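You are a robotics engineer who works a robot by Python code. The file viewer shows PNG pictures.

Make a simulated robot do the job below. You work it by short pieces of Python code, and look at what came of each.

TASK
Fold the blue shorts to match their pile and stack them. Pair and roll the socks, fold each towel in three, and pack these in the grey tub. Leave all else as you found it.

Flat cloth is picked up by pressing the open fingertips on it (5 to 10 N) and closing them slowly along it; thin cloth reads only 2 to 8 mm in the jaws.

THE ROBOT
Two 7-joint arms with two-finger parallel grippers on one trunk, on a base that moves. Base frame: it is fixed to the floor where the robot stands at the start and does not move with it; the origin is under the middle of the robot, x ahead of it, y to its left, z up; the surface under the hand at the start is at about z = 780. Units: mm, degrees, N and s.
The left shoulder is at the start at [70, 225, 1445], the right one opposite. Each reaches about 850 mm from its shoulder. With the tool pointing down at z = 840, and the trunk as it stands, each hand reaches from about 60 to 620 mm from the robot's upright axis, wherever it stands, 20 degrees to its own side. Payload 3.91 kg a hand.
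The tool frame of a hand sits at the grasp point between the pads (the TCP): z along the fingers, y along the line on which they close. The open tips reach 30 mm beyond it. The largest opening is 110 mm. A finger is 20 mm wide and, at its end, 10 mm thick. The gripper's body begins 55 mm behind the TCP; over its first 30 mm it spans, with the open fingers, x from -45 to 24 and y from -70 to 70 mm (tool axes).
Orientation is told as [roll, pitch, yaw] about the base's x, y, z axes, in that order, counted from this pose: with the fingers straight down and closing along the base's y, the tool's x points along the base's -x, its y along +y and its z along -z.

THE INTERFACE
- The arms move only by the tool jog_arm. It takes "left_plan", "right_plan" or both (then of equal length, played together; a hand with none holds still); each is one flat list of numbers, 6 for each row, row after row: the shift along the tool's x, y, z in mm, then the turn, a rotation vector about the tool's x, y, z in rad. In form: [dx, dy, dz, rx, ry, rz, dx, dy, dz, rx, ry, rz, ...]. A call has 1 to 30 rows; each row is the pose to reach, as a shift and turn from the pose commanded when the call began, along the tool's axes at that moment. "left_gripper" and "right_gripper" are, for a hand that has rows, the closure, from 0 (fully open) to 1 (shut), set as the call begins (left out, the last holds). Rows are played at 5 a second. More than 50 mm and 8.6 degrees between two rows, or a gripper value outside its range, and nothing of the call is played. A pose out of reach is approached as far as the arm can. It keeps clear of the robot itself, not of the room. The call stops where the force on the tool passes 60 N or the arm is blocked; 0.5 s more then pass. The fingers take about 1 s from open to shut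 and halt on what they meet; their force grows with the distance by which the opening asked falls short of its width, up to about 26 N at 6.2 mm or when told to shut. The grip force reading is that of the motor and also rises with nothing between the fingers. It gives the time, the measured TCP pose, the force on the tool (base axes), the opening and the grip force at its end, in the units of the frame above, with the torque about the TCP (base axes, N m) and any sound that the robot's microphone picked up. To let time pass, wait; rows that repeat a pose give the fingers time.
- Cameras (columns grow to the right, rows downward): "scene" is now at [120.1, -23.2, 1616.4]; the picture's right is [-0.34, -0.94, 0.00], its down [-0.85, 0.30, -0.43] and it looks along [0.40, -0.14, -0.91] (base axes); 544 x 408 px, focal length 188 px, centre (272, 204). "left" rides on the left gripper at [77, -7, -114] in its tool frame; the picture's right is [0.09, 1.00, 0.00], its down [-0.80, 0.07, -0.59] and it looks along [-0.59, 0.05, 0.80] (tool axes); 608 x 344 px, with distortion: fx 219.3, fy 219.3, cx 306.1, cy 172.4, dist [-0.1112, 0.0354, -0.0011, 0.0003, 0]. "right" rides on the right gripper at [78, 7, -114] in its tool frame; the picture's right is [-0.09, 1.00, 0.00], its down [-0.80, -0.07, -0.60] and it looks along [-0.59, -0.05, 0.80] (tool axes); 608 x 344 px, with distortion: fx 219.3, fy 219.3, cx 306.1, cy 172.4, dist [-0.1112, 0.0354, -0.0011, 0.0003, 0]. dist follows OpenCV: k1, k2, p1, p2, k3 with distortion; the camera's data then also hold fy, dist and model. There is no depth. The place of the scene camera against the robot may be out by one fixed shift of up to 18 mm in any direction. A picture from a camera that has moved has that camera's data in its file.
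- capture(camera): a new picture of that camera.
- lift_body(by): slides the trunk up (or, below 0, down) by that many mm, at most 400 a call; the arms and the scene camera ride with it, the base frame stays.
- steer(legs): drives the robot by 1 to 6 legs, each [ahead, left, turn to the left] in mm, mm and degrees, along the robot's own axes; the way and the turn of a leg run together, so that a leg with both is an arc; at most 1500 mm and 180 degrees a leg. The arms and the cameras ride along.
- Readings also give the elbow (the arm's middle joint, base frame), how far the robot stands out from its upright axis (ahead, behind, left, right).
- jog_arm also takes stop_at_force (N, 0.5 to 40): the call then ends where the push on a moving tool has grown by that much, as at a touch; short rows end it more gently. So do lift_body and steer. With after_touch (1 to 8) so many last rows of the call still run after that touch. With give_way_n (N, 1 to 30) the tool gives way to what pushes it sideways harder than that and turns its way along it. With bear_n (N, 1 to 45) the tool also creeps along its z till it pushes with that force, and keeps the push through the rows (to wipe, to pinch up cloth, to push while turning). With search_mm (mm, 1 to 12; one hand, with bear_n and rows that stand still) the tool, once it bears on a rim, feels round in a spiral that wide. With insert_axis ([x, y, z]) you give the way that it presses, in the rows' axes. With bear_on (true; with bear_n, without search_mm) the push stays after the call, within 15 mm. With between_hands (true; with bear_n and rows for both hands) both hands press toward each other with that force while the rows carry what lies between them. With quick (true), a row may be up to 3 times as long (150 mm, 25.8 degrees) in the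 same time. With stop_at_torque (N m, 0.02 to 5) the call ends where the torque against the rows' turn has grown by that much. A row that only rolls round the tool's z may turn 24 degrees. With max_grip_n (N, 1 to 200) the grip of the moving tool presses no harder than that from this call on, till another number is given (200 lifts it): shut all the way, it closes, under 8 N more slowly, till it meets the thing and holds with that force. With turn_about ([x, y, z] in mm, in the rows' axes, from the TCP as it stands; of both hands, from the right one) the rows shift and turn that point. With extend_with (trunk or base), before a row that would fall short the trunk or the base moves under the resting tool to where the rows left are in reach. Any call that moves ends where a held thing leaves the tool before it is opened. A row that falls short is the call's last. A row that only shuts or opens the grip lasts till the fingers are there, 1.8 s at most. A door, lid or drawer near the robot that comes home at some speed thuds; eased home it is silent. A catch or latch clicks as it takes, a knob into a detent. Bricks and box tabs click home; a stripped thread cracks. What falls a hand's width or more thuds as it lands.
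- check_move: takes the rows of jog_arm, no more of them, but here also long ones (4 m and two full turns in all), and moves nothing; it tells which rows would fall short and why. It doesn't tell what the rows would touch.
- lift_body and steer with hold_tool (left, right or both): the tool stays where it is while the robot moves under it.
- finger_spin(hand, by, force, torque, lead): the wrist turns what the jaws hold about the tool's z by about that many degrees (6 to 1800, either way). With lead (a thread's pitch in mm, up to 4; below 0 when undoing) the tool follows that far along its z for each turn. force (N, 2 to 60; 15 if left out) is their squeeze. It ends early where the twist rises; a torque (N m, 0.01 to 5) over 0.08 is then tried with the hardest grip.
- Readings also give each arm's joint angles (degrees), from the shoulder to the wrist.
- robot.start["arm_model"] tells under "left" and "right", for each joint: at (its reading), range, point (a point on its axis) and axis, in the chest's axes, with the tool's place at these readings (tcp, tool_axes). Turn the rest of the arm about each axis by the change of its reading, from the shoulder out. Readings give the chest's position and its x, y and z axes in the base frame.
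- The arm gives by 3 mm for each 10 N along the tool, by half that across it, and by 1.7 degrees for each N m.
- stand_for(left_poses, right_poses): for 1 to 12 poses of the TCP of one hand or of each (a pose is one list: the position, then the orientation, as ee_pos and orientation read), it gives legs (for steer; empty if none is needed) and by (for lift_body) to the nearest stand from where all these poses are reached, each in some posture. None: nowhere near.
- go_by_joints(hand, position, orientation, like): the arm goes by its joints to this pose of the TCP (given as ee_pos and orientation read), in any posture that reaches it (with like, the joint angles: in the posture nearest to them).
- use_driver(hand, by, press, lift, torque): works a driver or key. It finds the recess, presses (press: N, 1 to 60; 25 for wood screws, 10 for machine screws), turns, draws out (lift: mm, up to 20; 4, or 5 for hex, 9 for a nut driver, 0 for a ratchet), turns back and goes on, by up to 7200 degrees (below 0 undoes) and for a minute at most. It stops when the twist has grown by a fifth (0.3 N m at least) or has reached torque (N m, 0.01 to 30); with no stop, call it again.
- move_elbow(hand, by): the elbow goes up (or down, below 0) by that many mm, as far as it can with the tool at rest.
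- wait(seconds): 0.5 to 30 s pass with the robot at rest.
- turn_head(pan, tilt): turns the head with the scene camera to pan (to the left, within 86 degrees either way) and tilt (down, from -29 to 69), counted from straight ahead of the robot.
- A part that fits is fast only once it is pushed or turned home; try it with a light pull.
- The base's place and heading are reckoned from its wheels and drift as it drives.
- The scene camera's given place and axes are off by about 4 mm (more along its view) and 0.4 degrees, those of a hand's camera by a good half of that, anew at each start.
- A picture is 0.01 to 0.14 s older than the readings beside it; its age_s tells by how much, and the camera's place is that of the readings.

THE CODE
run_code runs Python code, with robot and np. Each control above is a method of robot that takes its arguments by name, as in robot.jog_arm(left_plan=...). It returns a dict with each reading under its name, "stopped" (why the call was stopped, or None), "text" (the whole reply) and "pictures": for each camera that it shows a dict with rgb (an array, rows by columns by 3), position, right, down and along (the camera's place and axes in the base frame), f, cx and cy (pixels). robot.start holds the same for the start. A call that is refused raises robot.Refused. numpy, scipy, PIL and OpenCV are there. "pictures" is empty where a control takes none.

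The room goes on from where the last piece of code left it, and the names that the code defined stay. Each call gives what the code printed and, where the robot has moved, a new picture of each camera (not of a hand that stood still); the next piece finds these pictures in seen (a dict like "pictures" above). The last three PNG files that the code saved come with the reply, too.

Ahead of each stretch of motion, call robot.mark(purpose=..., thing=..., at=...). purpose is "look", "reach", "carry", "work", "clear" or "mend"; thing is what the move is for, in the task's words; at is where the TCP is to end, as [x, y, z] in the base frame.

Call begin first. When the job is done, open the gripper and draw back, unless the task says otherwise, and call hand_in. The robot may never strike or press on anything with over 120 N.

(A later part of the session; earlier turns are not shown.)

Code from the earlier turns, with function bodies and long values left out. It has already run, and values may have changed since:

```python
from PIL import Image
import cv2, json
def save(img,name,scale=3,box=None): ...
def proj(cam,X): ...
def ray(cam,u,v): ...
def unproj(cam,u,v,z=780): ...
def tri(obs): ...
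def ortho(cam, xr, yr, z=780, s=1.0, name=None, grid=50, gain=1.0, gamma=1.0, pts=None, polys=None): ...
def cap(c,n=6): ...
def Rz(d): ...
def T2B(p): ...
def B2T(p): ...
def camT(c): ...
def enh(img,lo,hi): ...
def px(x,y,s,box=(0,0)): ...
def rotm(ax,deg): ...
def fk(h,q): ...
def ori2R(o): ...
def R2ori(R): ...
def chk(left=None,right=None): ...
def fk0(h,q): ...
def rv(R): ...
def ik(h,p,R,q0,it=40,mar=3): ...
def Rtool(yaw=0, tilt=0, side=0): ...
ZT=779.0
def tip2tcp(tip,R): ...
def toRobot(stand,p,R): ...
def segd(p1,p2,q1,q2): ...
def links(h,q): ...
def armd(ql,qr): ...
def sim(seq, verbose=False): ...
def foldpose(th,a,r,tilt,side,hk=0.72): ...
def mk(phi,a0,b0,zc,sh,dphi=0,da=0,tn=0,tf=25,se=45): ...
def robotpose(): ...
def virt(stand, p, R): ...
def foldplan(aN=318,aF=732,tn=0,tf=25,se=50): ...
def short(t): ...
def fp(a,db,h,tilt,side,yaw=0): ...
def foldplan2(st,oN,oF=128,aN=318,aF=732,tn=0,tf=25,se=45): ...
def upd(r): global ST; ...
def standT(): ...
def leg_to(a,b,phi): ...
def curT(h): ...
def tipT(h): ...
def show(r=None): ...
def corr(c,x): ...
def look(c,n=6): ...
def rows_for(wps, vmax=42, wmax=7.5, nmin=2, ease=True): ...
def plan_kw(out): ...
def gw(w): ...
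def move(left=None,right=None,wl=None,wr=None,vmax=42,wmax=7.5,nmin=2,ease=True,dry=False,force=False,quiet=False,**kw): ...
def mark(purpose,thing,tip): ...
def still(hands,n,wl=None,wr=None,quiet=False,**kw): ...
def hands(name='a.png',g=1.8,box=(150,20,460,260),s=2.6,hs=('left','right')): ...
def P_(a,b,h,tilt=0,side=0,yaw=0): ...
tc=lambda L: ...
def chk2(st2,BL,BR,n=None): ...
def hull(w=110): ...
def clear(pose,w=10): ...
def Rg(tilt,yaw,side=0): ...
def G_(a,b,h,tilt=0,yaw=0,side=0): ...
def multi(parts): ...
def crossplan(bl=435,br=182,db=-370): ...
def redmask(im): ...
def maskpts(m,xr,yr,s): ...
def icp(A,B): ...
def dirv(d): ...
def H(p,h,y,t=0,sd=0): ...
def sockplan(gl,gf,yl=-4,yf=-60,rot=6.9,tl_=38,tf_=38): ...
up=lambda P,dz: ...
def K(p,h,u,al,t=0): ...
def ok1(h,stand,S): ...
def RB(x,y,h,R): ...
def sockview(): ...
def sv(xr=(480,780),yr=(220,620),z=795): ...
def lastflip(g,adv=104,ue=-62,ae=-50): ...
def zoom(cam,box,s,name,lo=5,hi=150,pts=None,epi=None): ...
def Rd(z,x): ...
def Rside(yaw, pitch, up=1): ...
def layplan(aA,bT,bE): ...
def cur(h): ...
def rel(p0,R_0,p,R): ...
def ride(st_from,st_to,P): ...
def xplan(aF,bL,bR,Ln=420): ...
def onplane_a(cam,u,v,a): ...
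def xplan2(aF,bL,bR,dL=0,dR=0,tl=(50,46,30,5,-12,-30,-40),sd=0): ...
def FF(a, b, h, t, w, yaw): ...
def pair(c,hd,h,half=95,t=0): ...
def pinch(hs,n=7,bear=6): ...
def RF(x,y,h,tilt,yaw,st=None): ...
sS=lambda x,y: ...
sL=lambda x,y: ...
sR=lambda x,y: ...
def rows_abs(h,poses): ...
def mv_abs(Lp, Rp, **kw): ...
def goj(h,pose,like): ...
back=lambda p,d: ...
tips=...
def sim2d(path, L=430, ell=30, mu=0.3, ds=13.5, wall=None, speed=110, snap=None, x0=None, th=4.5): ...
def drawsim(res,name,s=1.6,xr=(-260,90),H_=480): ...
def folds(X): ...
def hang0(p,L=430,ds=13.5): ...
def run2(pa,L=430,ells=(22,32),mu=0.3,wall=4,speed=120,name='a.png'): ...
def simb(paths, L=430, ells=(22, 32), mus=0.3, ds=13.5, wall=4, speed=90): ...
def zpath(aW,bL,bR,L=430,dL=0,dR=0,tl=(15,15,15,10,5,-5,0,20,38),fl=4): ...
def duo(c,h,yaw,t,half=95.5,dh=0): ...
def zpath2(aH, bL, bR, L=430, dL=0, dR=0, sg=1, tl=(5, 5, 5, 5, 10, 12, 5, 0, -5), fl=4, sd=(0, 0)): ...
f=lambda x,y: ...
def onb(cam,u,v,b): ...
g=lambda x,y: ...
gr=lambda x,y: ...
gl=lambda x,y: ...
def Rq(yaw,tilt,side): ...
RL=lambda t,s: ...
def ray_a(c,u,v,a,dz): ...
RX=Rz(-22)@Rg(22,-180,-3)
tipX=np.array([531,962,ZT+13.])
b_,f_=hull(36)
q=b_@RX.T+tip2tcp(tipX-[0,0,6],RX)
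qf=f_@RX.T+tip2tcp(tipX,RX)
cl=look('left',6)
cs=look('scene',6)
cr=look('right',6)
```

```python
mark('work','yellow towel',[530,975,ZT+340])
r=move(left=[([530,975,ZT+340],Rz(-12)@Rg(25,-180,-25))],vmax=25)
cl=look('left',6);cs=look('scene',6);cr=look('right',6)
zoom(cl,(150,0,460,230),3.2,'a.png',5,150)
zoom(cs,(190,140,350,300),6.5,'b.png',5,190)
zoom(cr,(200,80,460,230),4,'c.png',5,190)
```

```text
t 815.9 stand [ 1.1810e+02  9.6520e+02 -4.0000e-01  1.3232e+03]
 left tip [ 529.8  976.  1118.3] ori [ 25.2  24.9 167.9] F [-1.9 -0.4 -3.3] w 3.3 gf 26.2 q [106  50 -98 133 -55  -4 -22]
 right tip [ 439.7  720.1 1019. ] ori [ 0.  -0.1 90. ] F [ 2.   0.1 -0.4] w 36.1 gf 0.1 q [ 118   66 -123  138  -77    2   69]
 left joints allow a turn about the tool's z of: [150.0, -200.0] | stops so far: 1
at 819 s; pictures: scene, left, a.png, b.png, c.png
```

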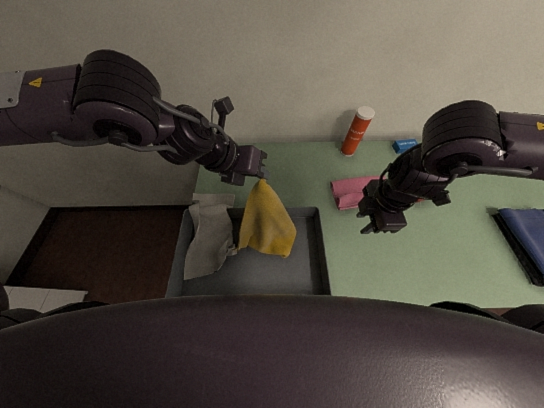

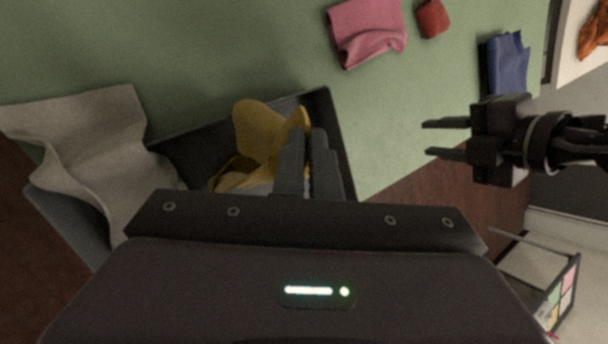

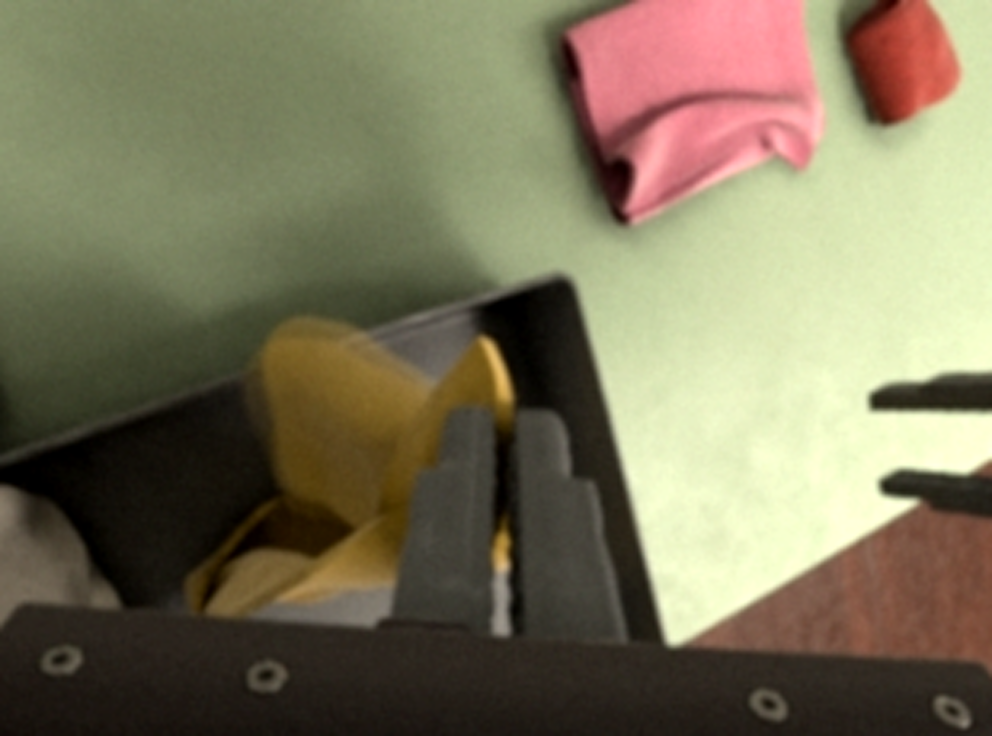

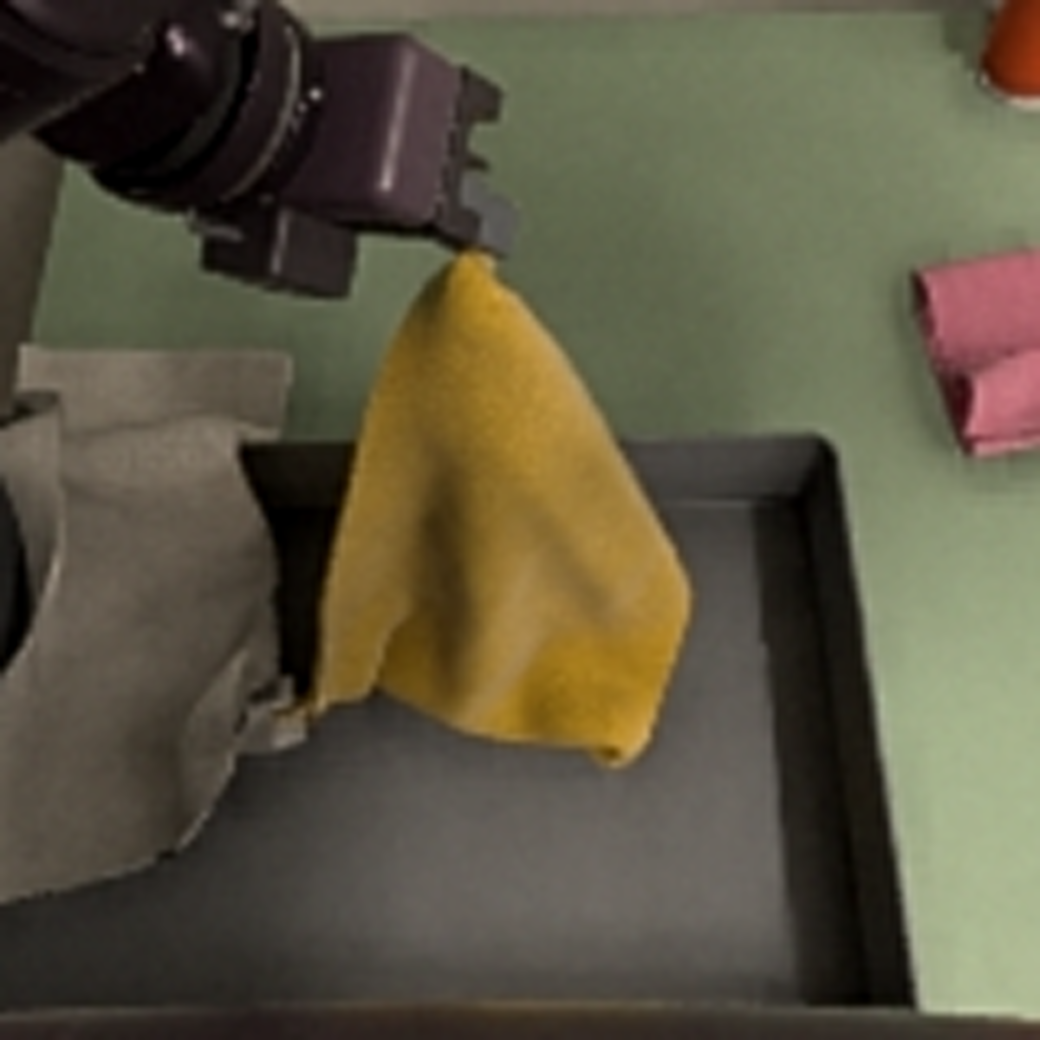

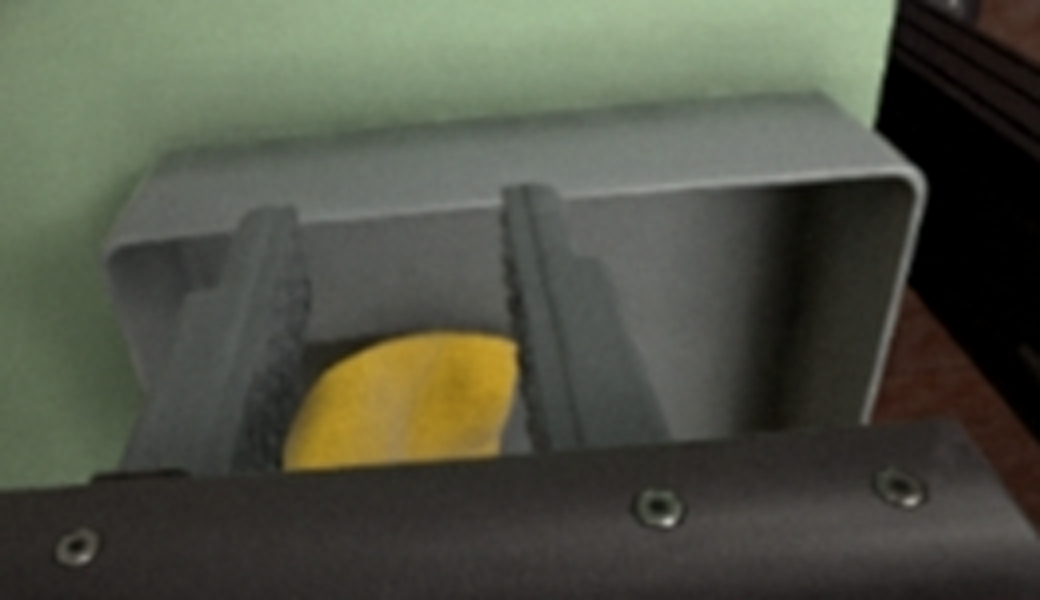

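```python
cl=look('left',8);cs=look('scene',8)
zoom(cl,(180,70,360,210),6,'a.png',5,150)
zoom(cs,(220,160,320,275),9,'b.png',5,170)
for nm,c,u,v,z in [('link',cs,236,249.5,790),('hemR',cs,285.5,258,790),('right',cs,296.5,232,820)]:
    print(nm,np.round(unproj(c,u,v,z)))
```

```text
link [ 426. 1098.  790.]
hemR [393. 912. 790.]
right [483. 869. 820.]
at 819 s; pictures: a.png, b.png
```

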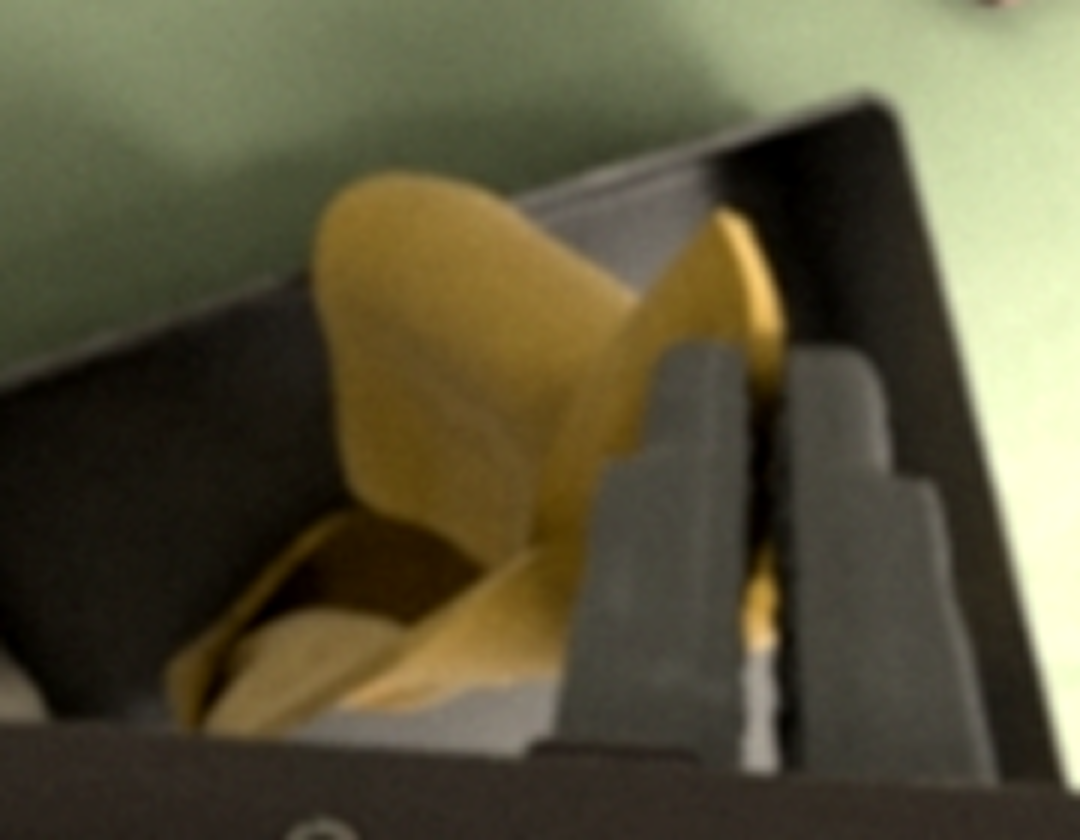

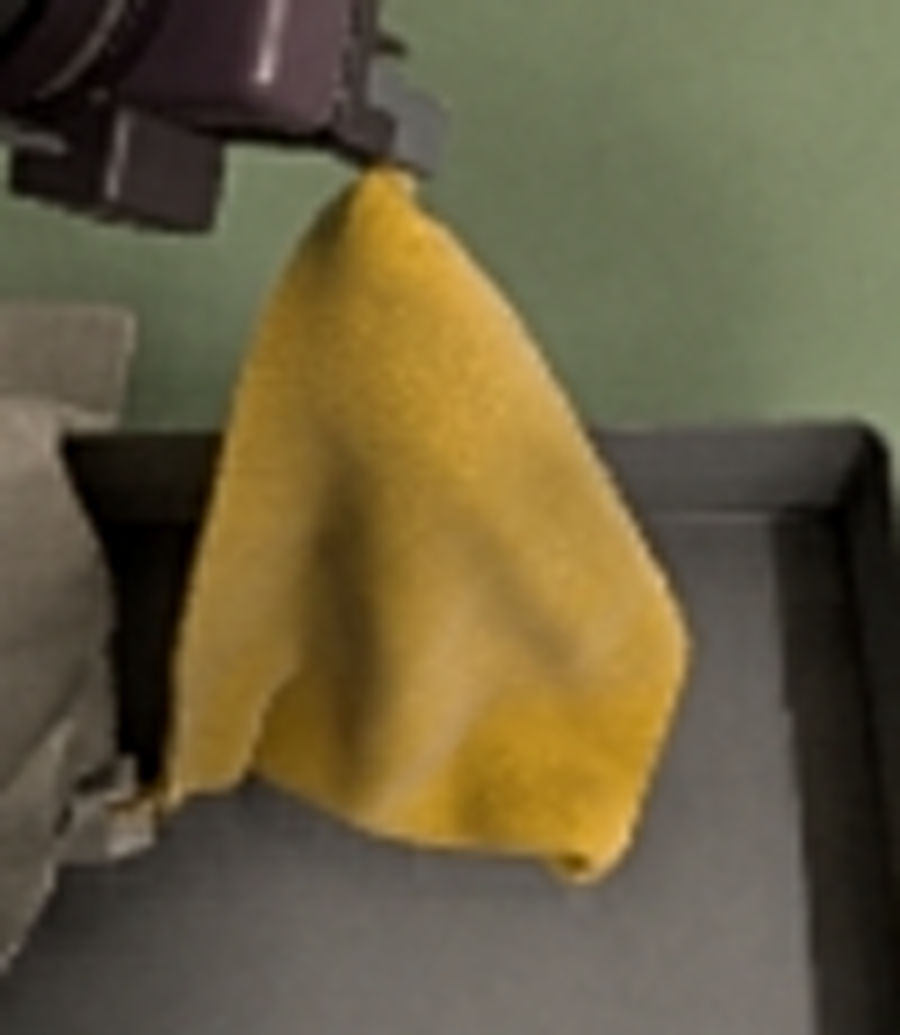

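```python
RS=Rz(-90)@Rg(40,-180)
st=np.array(standT())+[0,0,0,70]
Lp=[([505,1005,ZT+408],Rz(-50)@Rg(33,-180,-15)),([480,1030,ZT+405],RS)]
Rp=[([460,700,ZT+270],Rq(0,0,15)),([480,720,ZT+220],Rq(0,0,35))]
print(chk2(st,Lp,Rp))
```

```text
every row is in reach
at 819 s; pictures: scene
```

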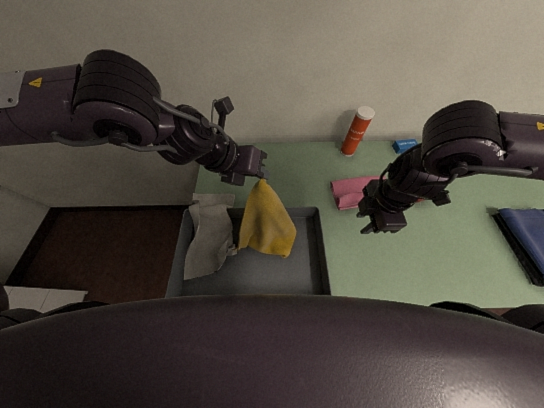

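```python
mark('work','yellow towel',[480,1030,ZT+405])
r=upd(robot.lift_body(by=70))
r=move(left=Lp,right=Rp,wr=70,vmax=25)
cl=look('left',6);cs=look('scene',6);cr=look('right',6)
zoom(cl,(150,0,460,230),3.2,'a.png',5,150)
zoom(cs,(190,140,350,300),6.5,'b.png',5,190)
zoom(cr,(180,0,440,200),4,'c.png',5,190)
```

```text
t 823.6 stand [ 1.1810e+02  9.6520e+02 -5.0000e-01  1.3931e+03]
 left tip [ 479.2 1030.4 1185. ] ori [ 0.1 40.2 90.2] F [ 0.1 -1.1 -3. ] w 3.3 gf 26.1 q [ 107   70 -104  135  -49   20 -106]
 right tip [480.1 719.7 999.8] ori [  0.1 -34.8  89.8] F [ 2.7  0.4 -1.2] w 70.0 gf 0.1 q [  97   81 -127  114  -44   20   31]
 left joints allow a turn about the tool's z of: [60.0, -280.0] | right joints allow a turn about the tool's z of: [140.0, -200.0] | stops so far: 1
at 826 s; pictures: scene, right, left, a.png, b.png, c.png
```

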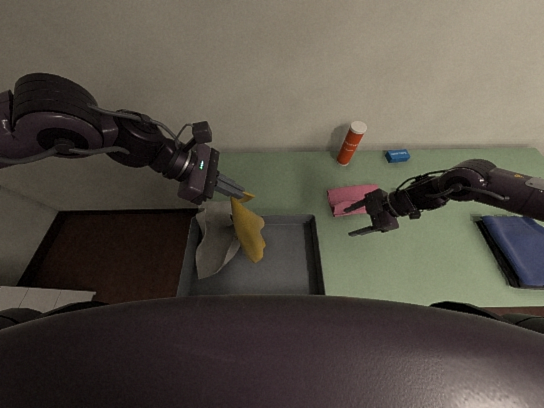

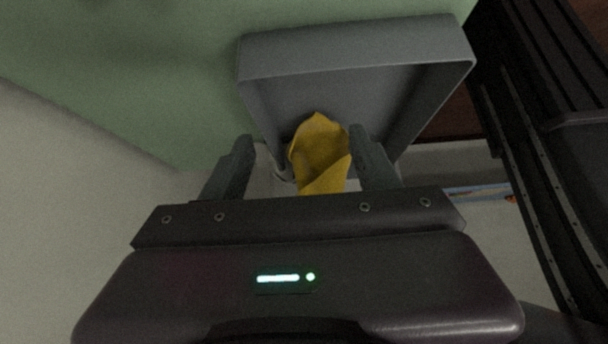

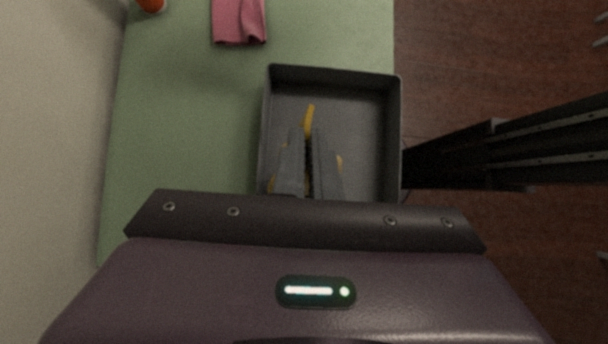

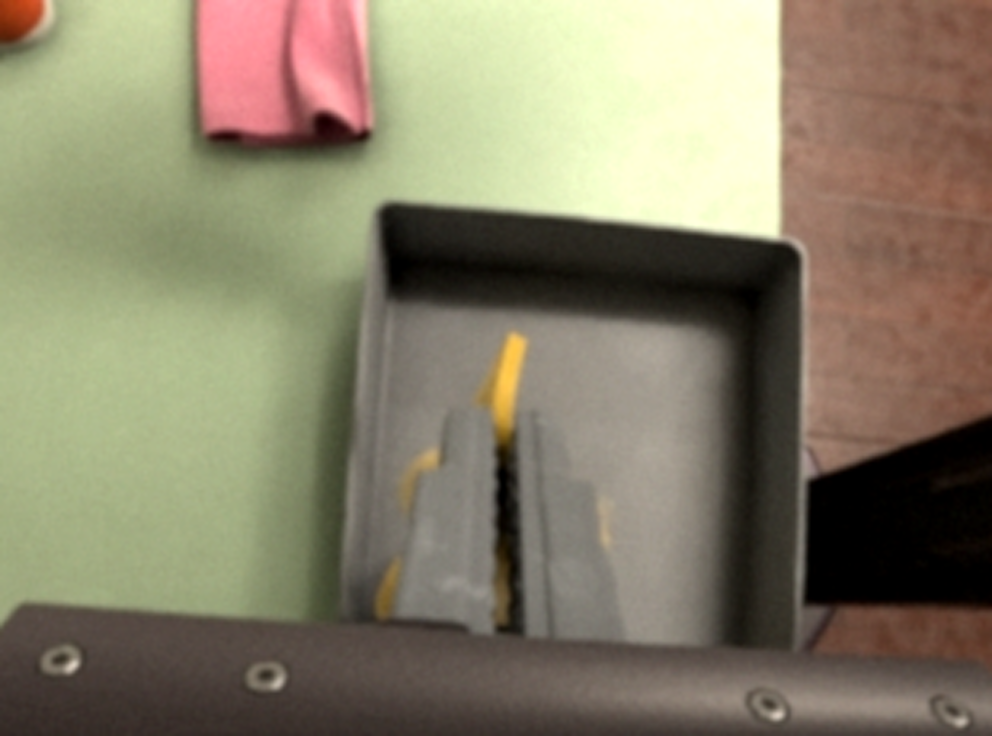

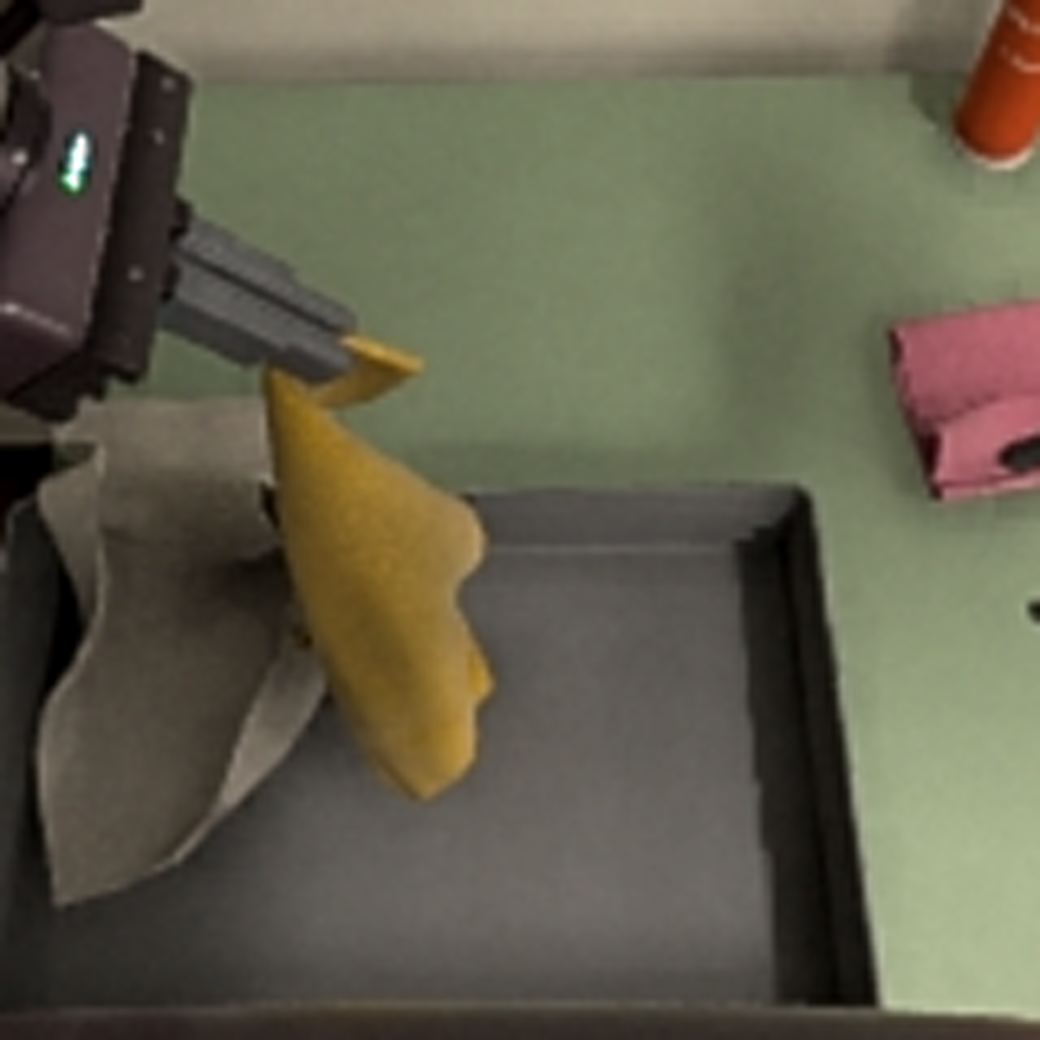

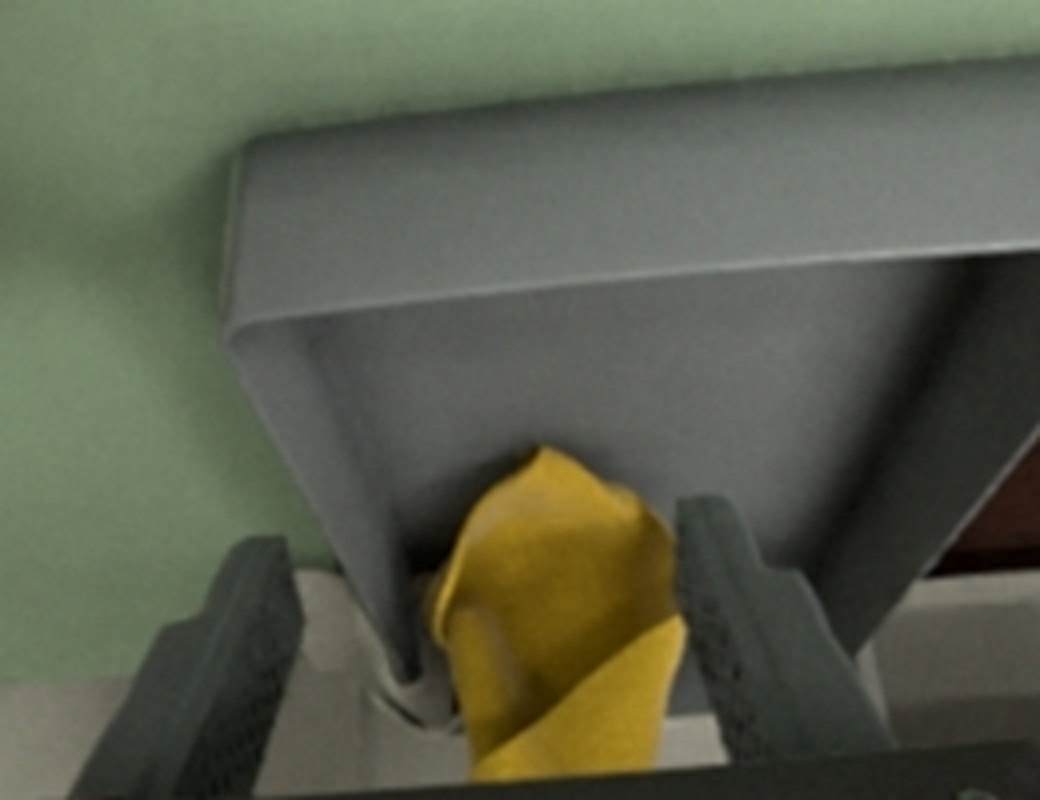

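```python
mark('reach','yellow towel',[490,790,ZT+240])
r=move(right=[([490,790,ZT+240],Rq(0,0,68))],wr=90,vmax=30)
cs=look('scene',8);cr=look('right',8)
zoom(cs,(215,180,295,275),10,'b.png',5,190)
im=zoom(cr,(200,0,420,215),4.5,None,5,190);Image.fromarray(im[::-1,::-1]).save('c.png')
```

```text
t 827.4 stand [ 1.1810e+02  9.6520e+02 -5.0000e-01  1.3931e+03]
 left tip [ 479.4 1030.3 1185.2] ori [ 0.1 40.1 90.3] F [-0.7 -0.4 -2.9] w 3.3 gf 25.5 q [ 107   70 -104  135  -49   20 -106]
 right tip [ 488.5  789.9 1019.3] ori [ -0.8 -68.2  91.1] F [ 0.3 -1.9 -0.4] w 90.0 gf 0.1 q [  78   74 -124  103  -11   49   36]
 right joints allow a turn about the tool's z of: [140.0, -210.0] | stops so far: 1
at 828 s; pictures: scene, right, b.png, c.png
```

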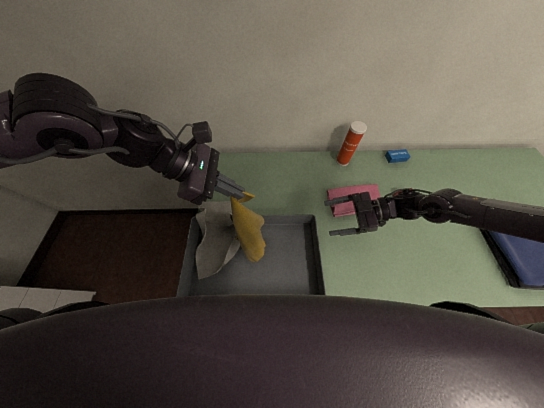

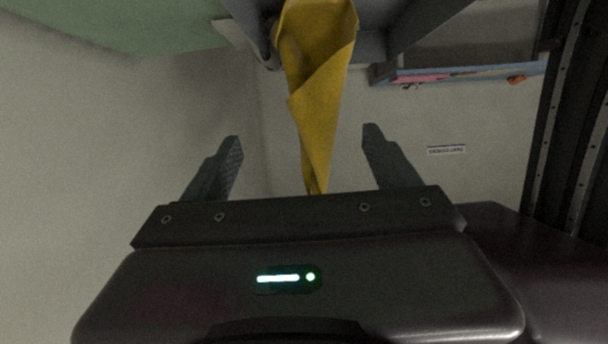

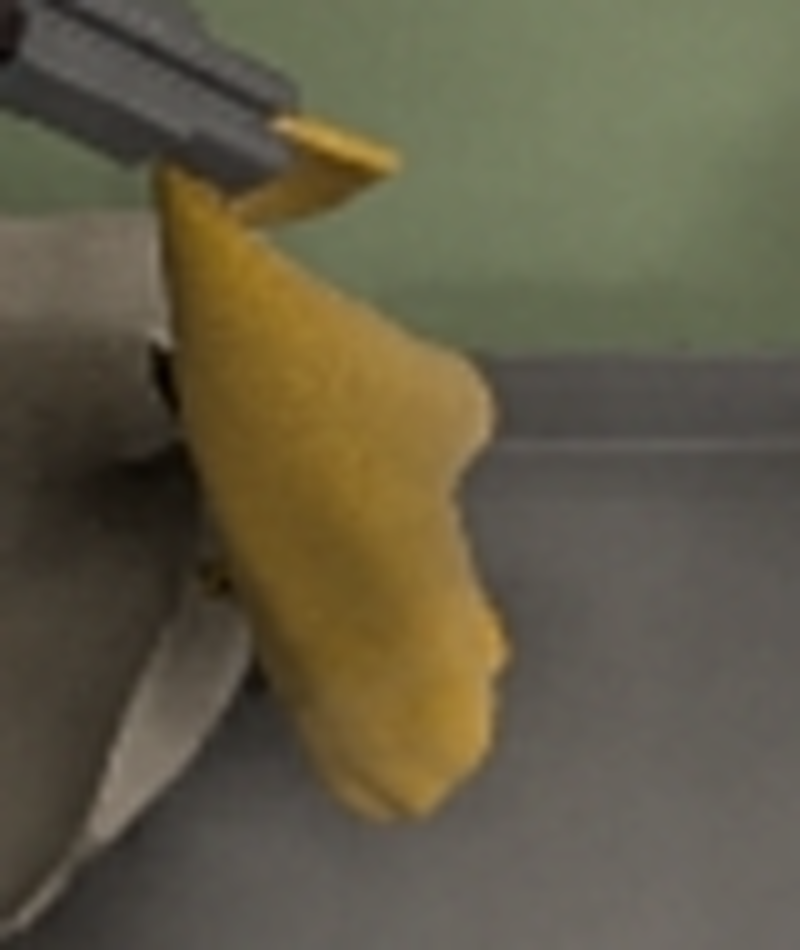

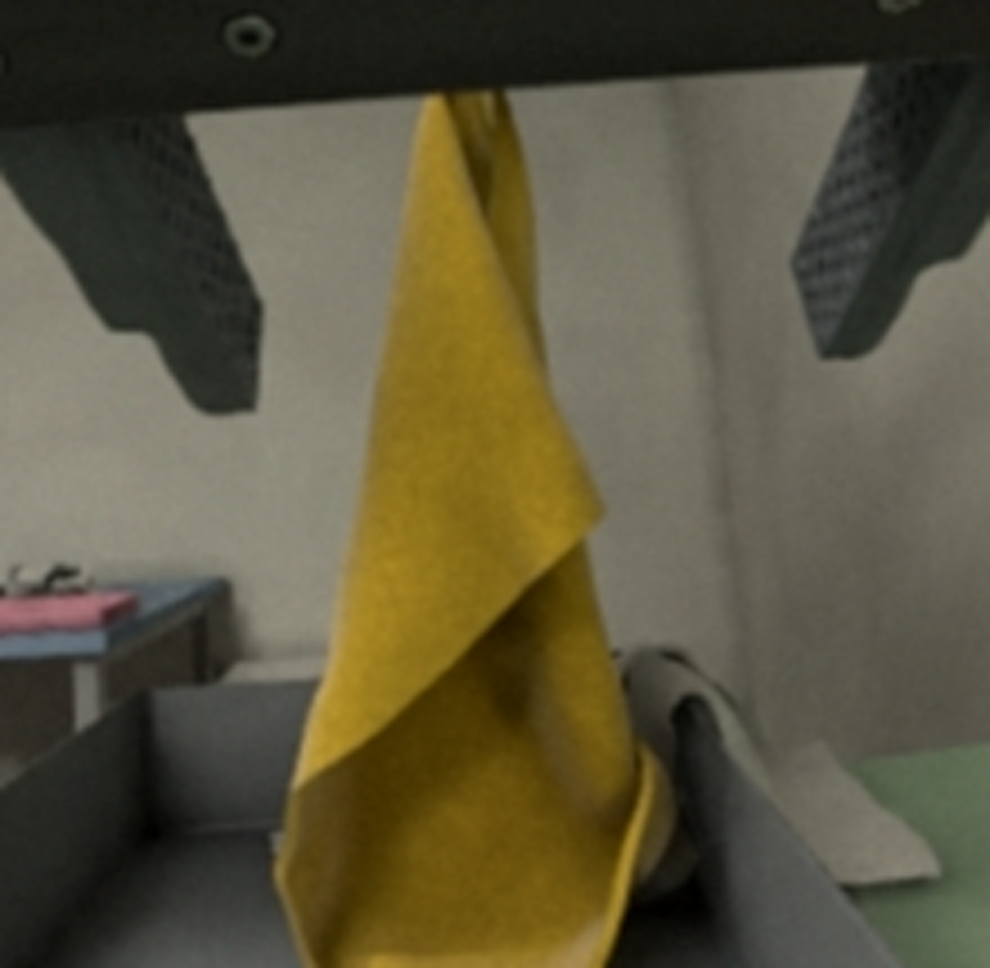

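```python
def unflip(x,y,box=(200,0,420,215),s=4.5): return (box[2]-x/s-0.5,box[3]-y/s-0.5)
pts={'P':unflip(603,515),'hem1':unflip(545,385),'hem2':unflip(490,220),'long1':unflip(450,665),'long2':unflip(300,785)}
print(pts)
zoom(cs,(230,195,290,270),14,'a.png',5,190,epi=[(cr,*pts['P'],[]),])
im=zoom(cs,(230,195,290,270),14,None,5,190)
for k,(u,v) in pts.items():
    for b in range(960,1050,15):
        p=onb(cr,u,v,b);uv=proj(cs,p);q=(int((uv[0]-230+.5)*14),int((uv[1]-195+.5)*14))
        cv2.circle(im,q,3,(0,255,255),-1);cv2.putText(im,'%d'%b,q,0,0.4,(255,0,0),1)
    print(k,np.round(onb(cr,u,v,980)),np.round(onb(cr,u,v,1010)))
Image.fromarray(im).save('a.png')
```

```text
{'P': (285.5, 100.05555555555556), 'hem1': (298.3888888888889, 128.94444444444446), 'hem2': (310.6111111111111, 165.61111111111111), 'long1': (319.5, 66.72222222222223), 'long2': (352.8333333333333, 40.05555555555554)}
P [518. 980. 973.] [ 521. 1010.  971.]
hem1 [ 502.  980. 1020.] [ 504. 1010. 1021.]
hem2 [ 488.  980. 1081.] [ 488. 1010. 1088.]
long1 [462. 980. 928.] [ 460. 1010.  922.]
long2 [409. 980. 894.] [ 403. 1010.  885.]
at 828 s; pictures: a.png
```

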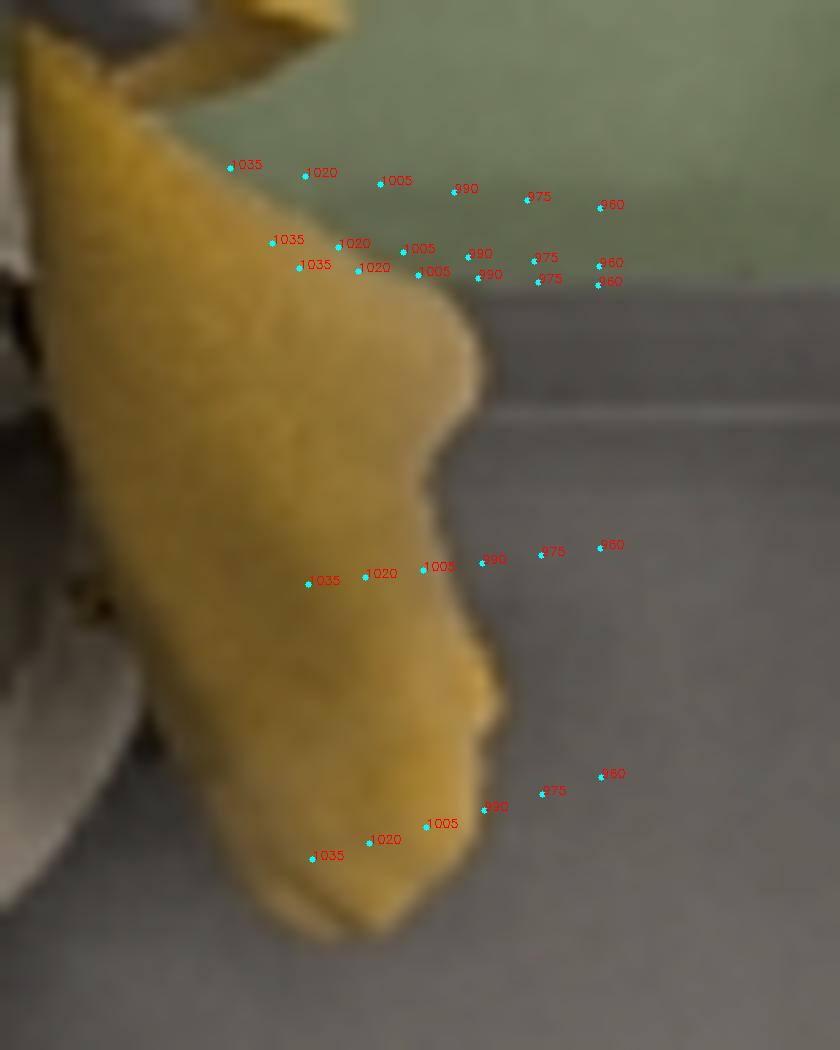

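```python
st=np.array(standT())
def Pg(psi,tilt,G,back=0):
    R=Rz(psi)@Rg(tilt,180);return (np.array(G,float)-R[:,2]*back,R)
for dz in (0,45):
  for psi in (15,0,-20,-40,-60):
    G=np.array([479,1030,0])+Rz(psi-15)@np.array([23,-28,0])+[0,0,984]
    res=[]
    for tilt in (-20,-30,-40,-50):
        P=[([560,850,1060],Rz(-65)@Rg(-50,180)),Pg(psi,tilt,G,70),Pg(psi,tilt,G,-8)]
        res.append(ok1('right',st+[0,0,0,dz],P))
    print(dz,psi,res)
```

```text
0 15 ['ok', 'r2:8', 'r2:44', 'r2:77']
0 0 ['ok', 'ok', 'ok', 'r2:40']
0 -20 ['ok', 'ok', 'ok', 'ok']
0 -40 ['ok', 'ok', 'ok', 'ok']
0 -60 ['ok', 'ok', 'ok', 'ok']
45 15 ['ok', 'r2:10', 'r2:51', 'r2:84']
45 0 ['ok', 'ok', 'r2:13', 'r2:49']
45 -20 ['ok', 'ok', 'ok', 'ok']
45 -40 ['ok', 'ok', 'ok', 'ok']
45 -60 ['ok', 'ok', 'ok', 'ok']
at 828 s; pictures: scene
```

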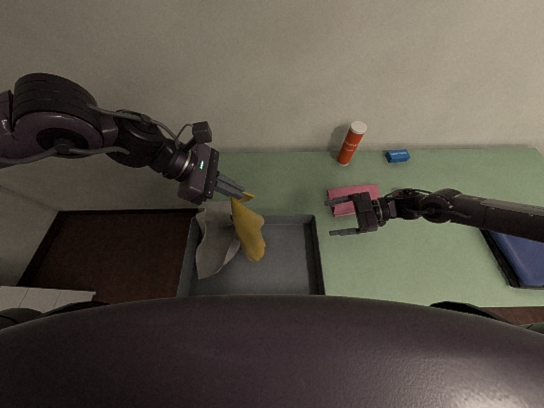

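```python
G=np.array([502,1000,984.])
mark('reach','yellow towel',G)
r=move(right=[([555,880,1050],Rz(-48)@Rg(-52,180)),Pg(-3,-39,G,80)],wr=44,vmax=30)
cs=look('scene',8);cr2=look('right',8)
zoom(cs,(215,150,335,275),8,'b.png',5,190)
Rr=Pg(-3,-39,G)[1]
zoom(cr2,(200,20,420,215),4.8,'c.png',5,170,pts=[np.array([520,1003,972.])]+tips((G,Rr),44))
```

```text
t 831.5 stand [ 1.1810e+02  9.6520e+02 -5.0000e-01  1.3938e+03]
 left tip [ 479.4 1031.4 1184.6] ori [ 0.2 40.1 90. ] F [ 0.9  0.8 -0.5] w 3.3 gf 25.8 q [ 107   69 -104  135  -49   20 -106]
 right tip [ 552.8  999.3 1047. ] ori [ -0.3 -39.2 176.8] F [ 0.6 -1.2  1.8] w 43.6 gf 0.1 q [  98  -19 -145   48  -63   79  -23]
 right joints allow a turn about the tool's z of: [0.0, 0.0] | stops so far: 1
at 832 s; pictures: scene, right, b.png, c.png
```

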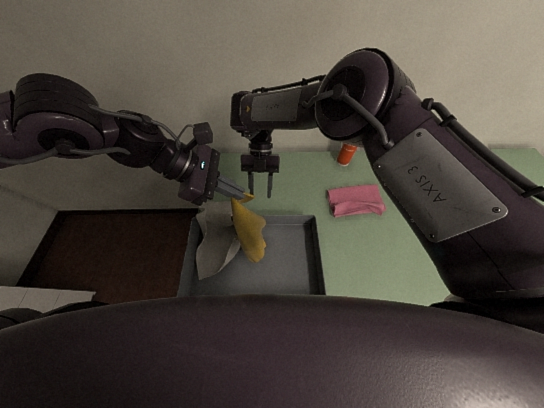

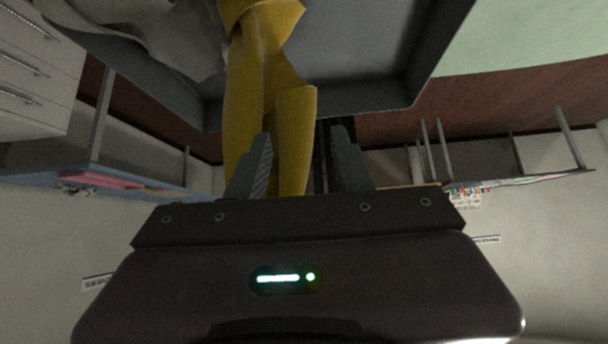

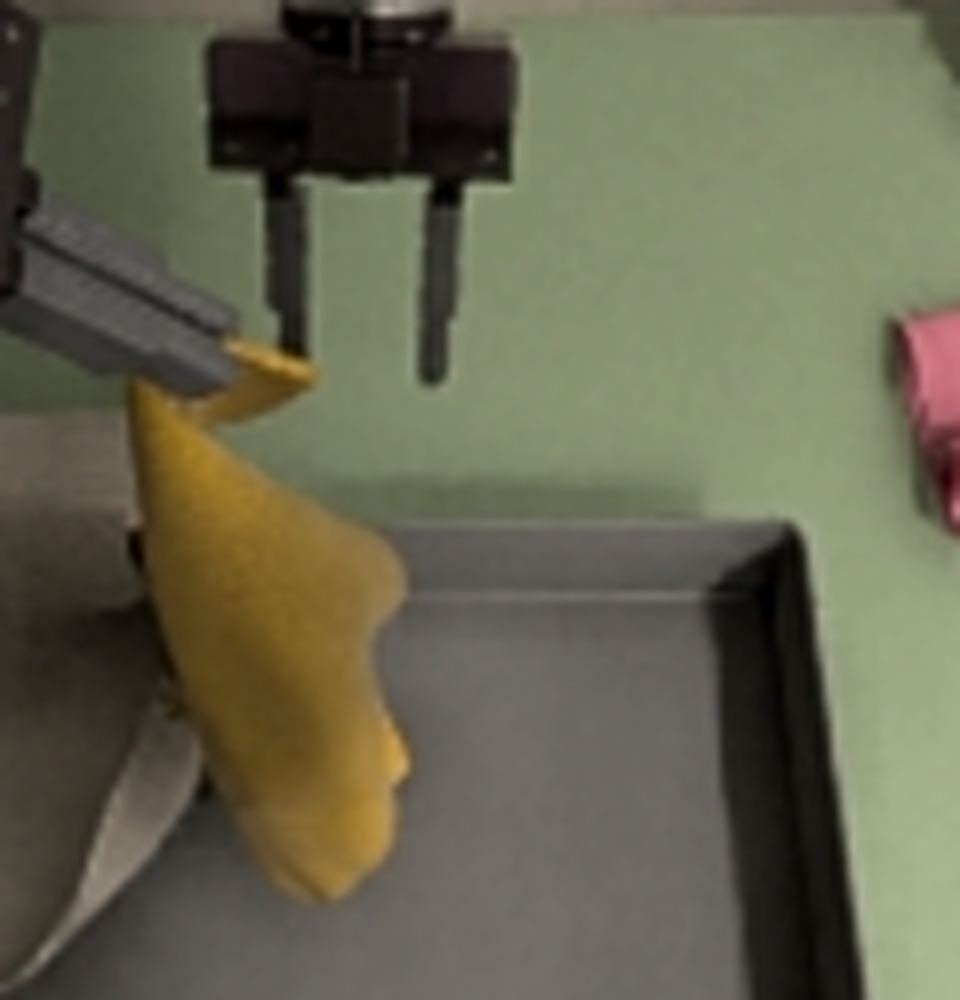

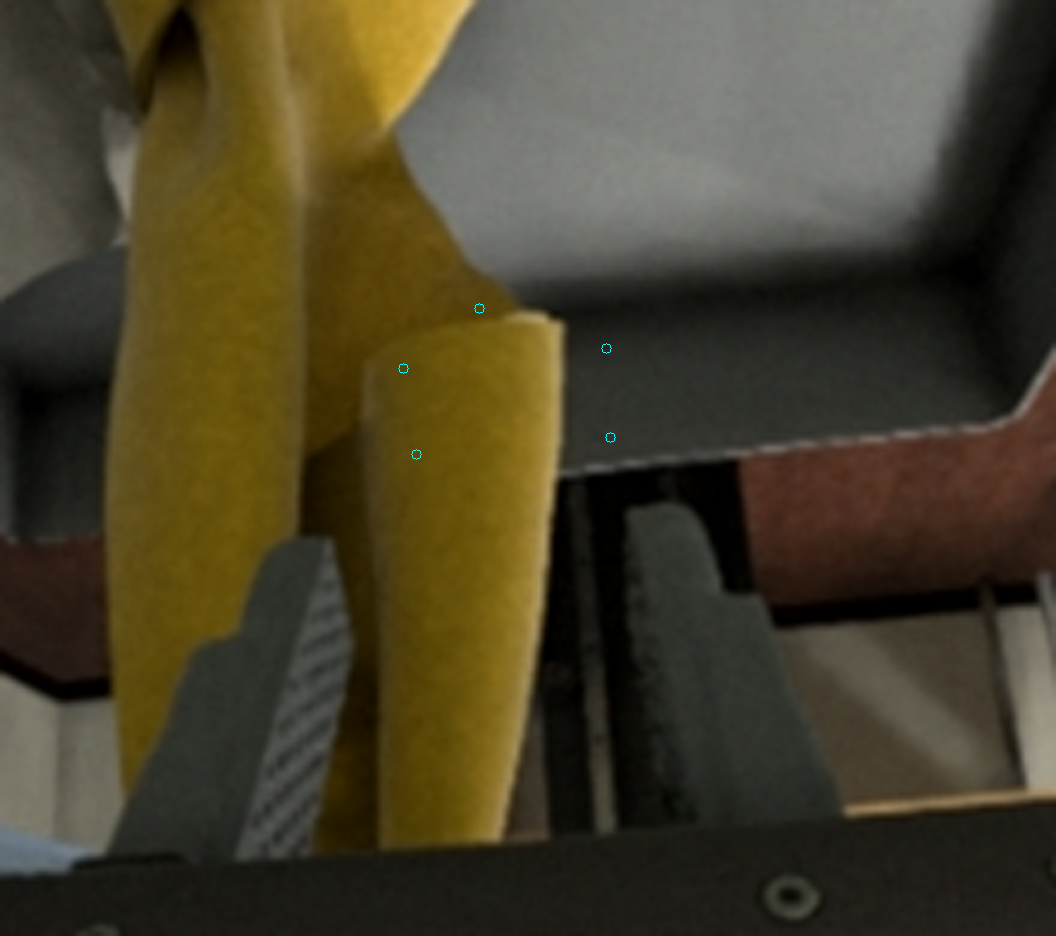

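```python
def ona(c,u,v,a):
    d=ray(c,u,v);p=np.array(c['position']);return p+d*(a-p[0])/d[0]
def uz(x,y,box=(200,20),s=4.8): return (box[0]+x/s-0.5,box[1]+y/s-0.5)
for nm,x,y,a in [('L low',368,372,503),('R low',562,322,495),('apex low',460,325,520),('L',372,500,500),('R',553,500,492),('L hi',382,700,492),('R hi',525,700,488),('lobe',303,450,515),('lobeL',108,500,515)]:
    print(nm,np.round(ona(cr2,*uz(x,y),a)))
print(tri([(cr,*pts['P']),(cr2,*uz(450,328))]))
```

```text
L low [ 503. 1031.  972.]
R low [495. 987. 960.]
apex low [ 520. 1007.  975.]
L [ 500. 1032. 1003.]
R [ 492.  993. 1004.]
L hi [ 492. 1033. 1046.]
R hi [ 488. 1002. 1048.]
lobe [ 515. 1043.  997.]
lobeL [ 515. 1087. 1003.]
(array([ 519.96046981, 1009.41465454,  972.83351471]), [array([0.9, 1.1]), array([-0. , -2.5])])
at 832 s; pictures: none, as the robot has not moved
```

```python
G=np.array([500,1009,978.])
mark('reach','yellow towel',G)
r=move(right=[Pg(-3,-38,G,45),Pg(-3,-37,G,0)],wr=46,vmax=15)
cr2=look('right',4)
zoom(cr2,(200,20,420,215),4,'a.png',5,170)
```

```text
t 835.0 stand [ 1.1810e+02  9.6520e+02 -4.0000e-01  1.3938e+03]
 left tip [ 479.1 1032.1 1184.7] ori [ 0.2 40.2 90. ] F [-0.8 -1.1 -2. ] w 3.3 gf 25.9 q [ 107   69 -104  135  -49   20 -106]
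 right tip [ 501.2 1006.   977.1] ori [  0.7 -37.1 176.9] F [ 2.9 -0.8  1.1] w 46.6 gf 0.1 q [  90  -13 -133   57  -64   58  -18]
 right joints allow a turn about the tool's z of: [200.0, -180.0] | stops so far: 1
at 835 s; pictures: scene, right, a.png
```

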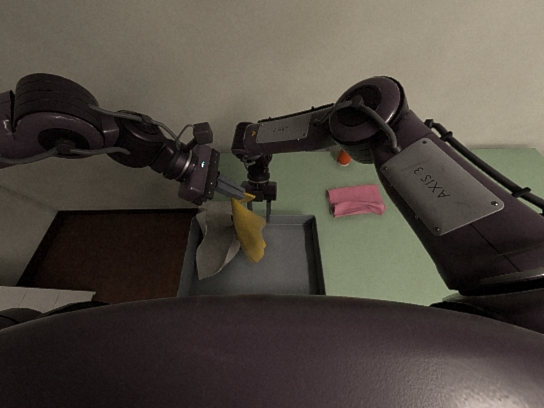

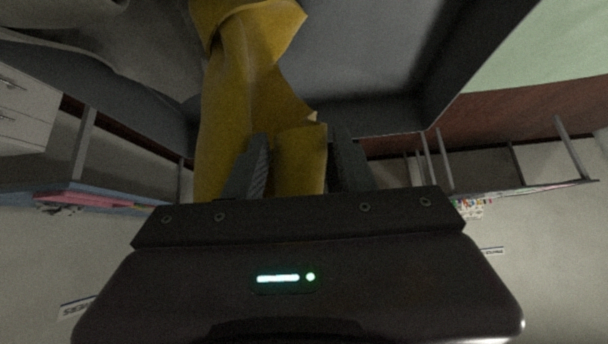

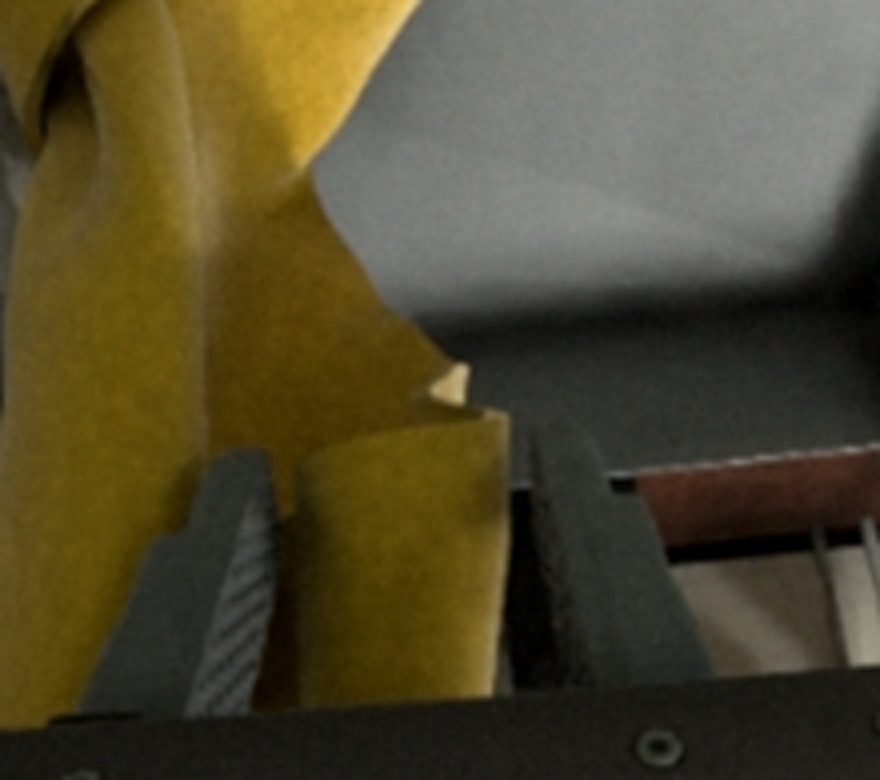

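```python
r=move(right=[Pg(-3,-37,G+[-5,0,-3],0)],vmax=10,quiet=True)
r=still(['right'],5,wr=0,max_grip_n=200)
cr2=look('right',4);cs=look('scene',4)
zoom(cr2,(200,20,420,215),4,'a.png',5,170)
zoom(cs,(215,150,335,275),7,'b.png',5,190)
```

```text
t 837.8 stand [ 1.1810e+02  9.6520e+02 -4.0000e-01  1.3938e+03]
 left tip [ 479.1 1032.1 1184.6] ori [ 0.2 40.2 90. ] F [-1.6 -1.2 -2.1] w 3.3 gf 25.6 q [ 107   69 -104  135  -49   20 -106]
 right tip [ 494.9 1009.4  975.3] ori [ -0.2 -37.  177.1] F [ 2.2 -0.7  1.1] w 5.5 gf 26.5 q [  89  -12 -131   59  -64   55  -17]
 right joints allow a turn about the tool's z of: [200.0, -180.0] | stops so far: 1
at 839 s; pictures: scene, right, a.png, b.png
```

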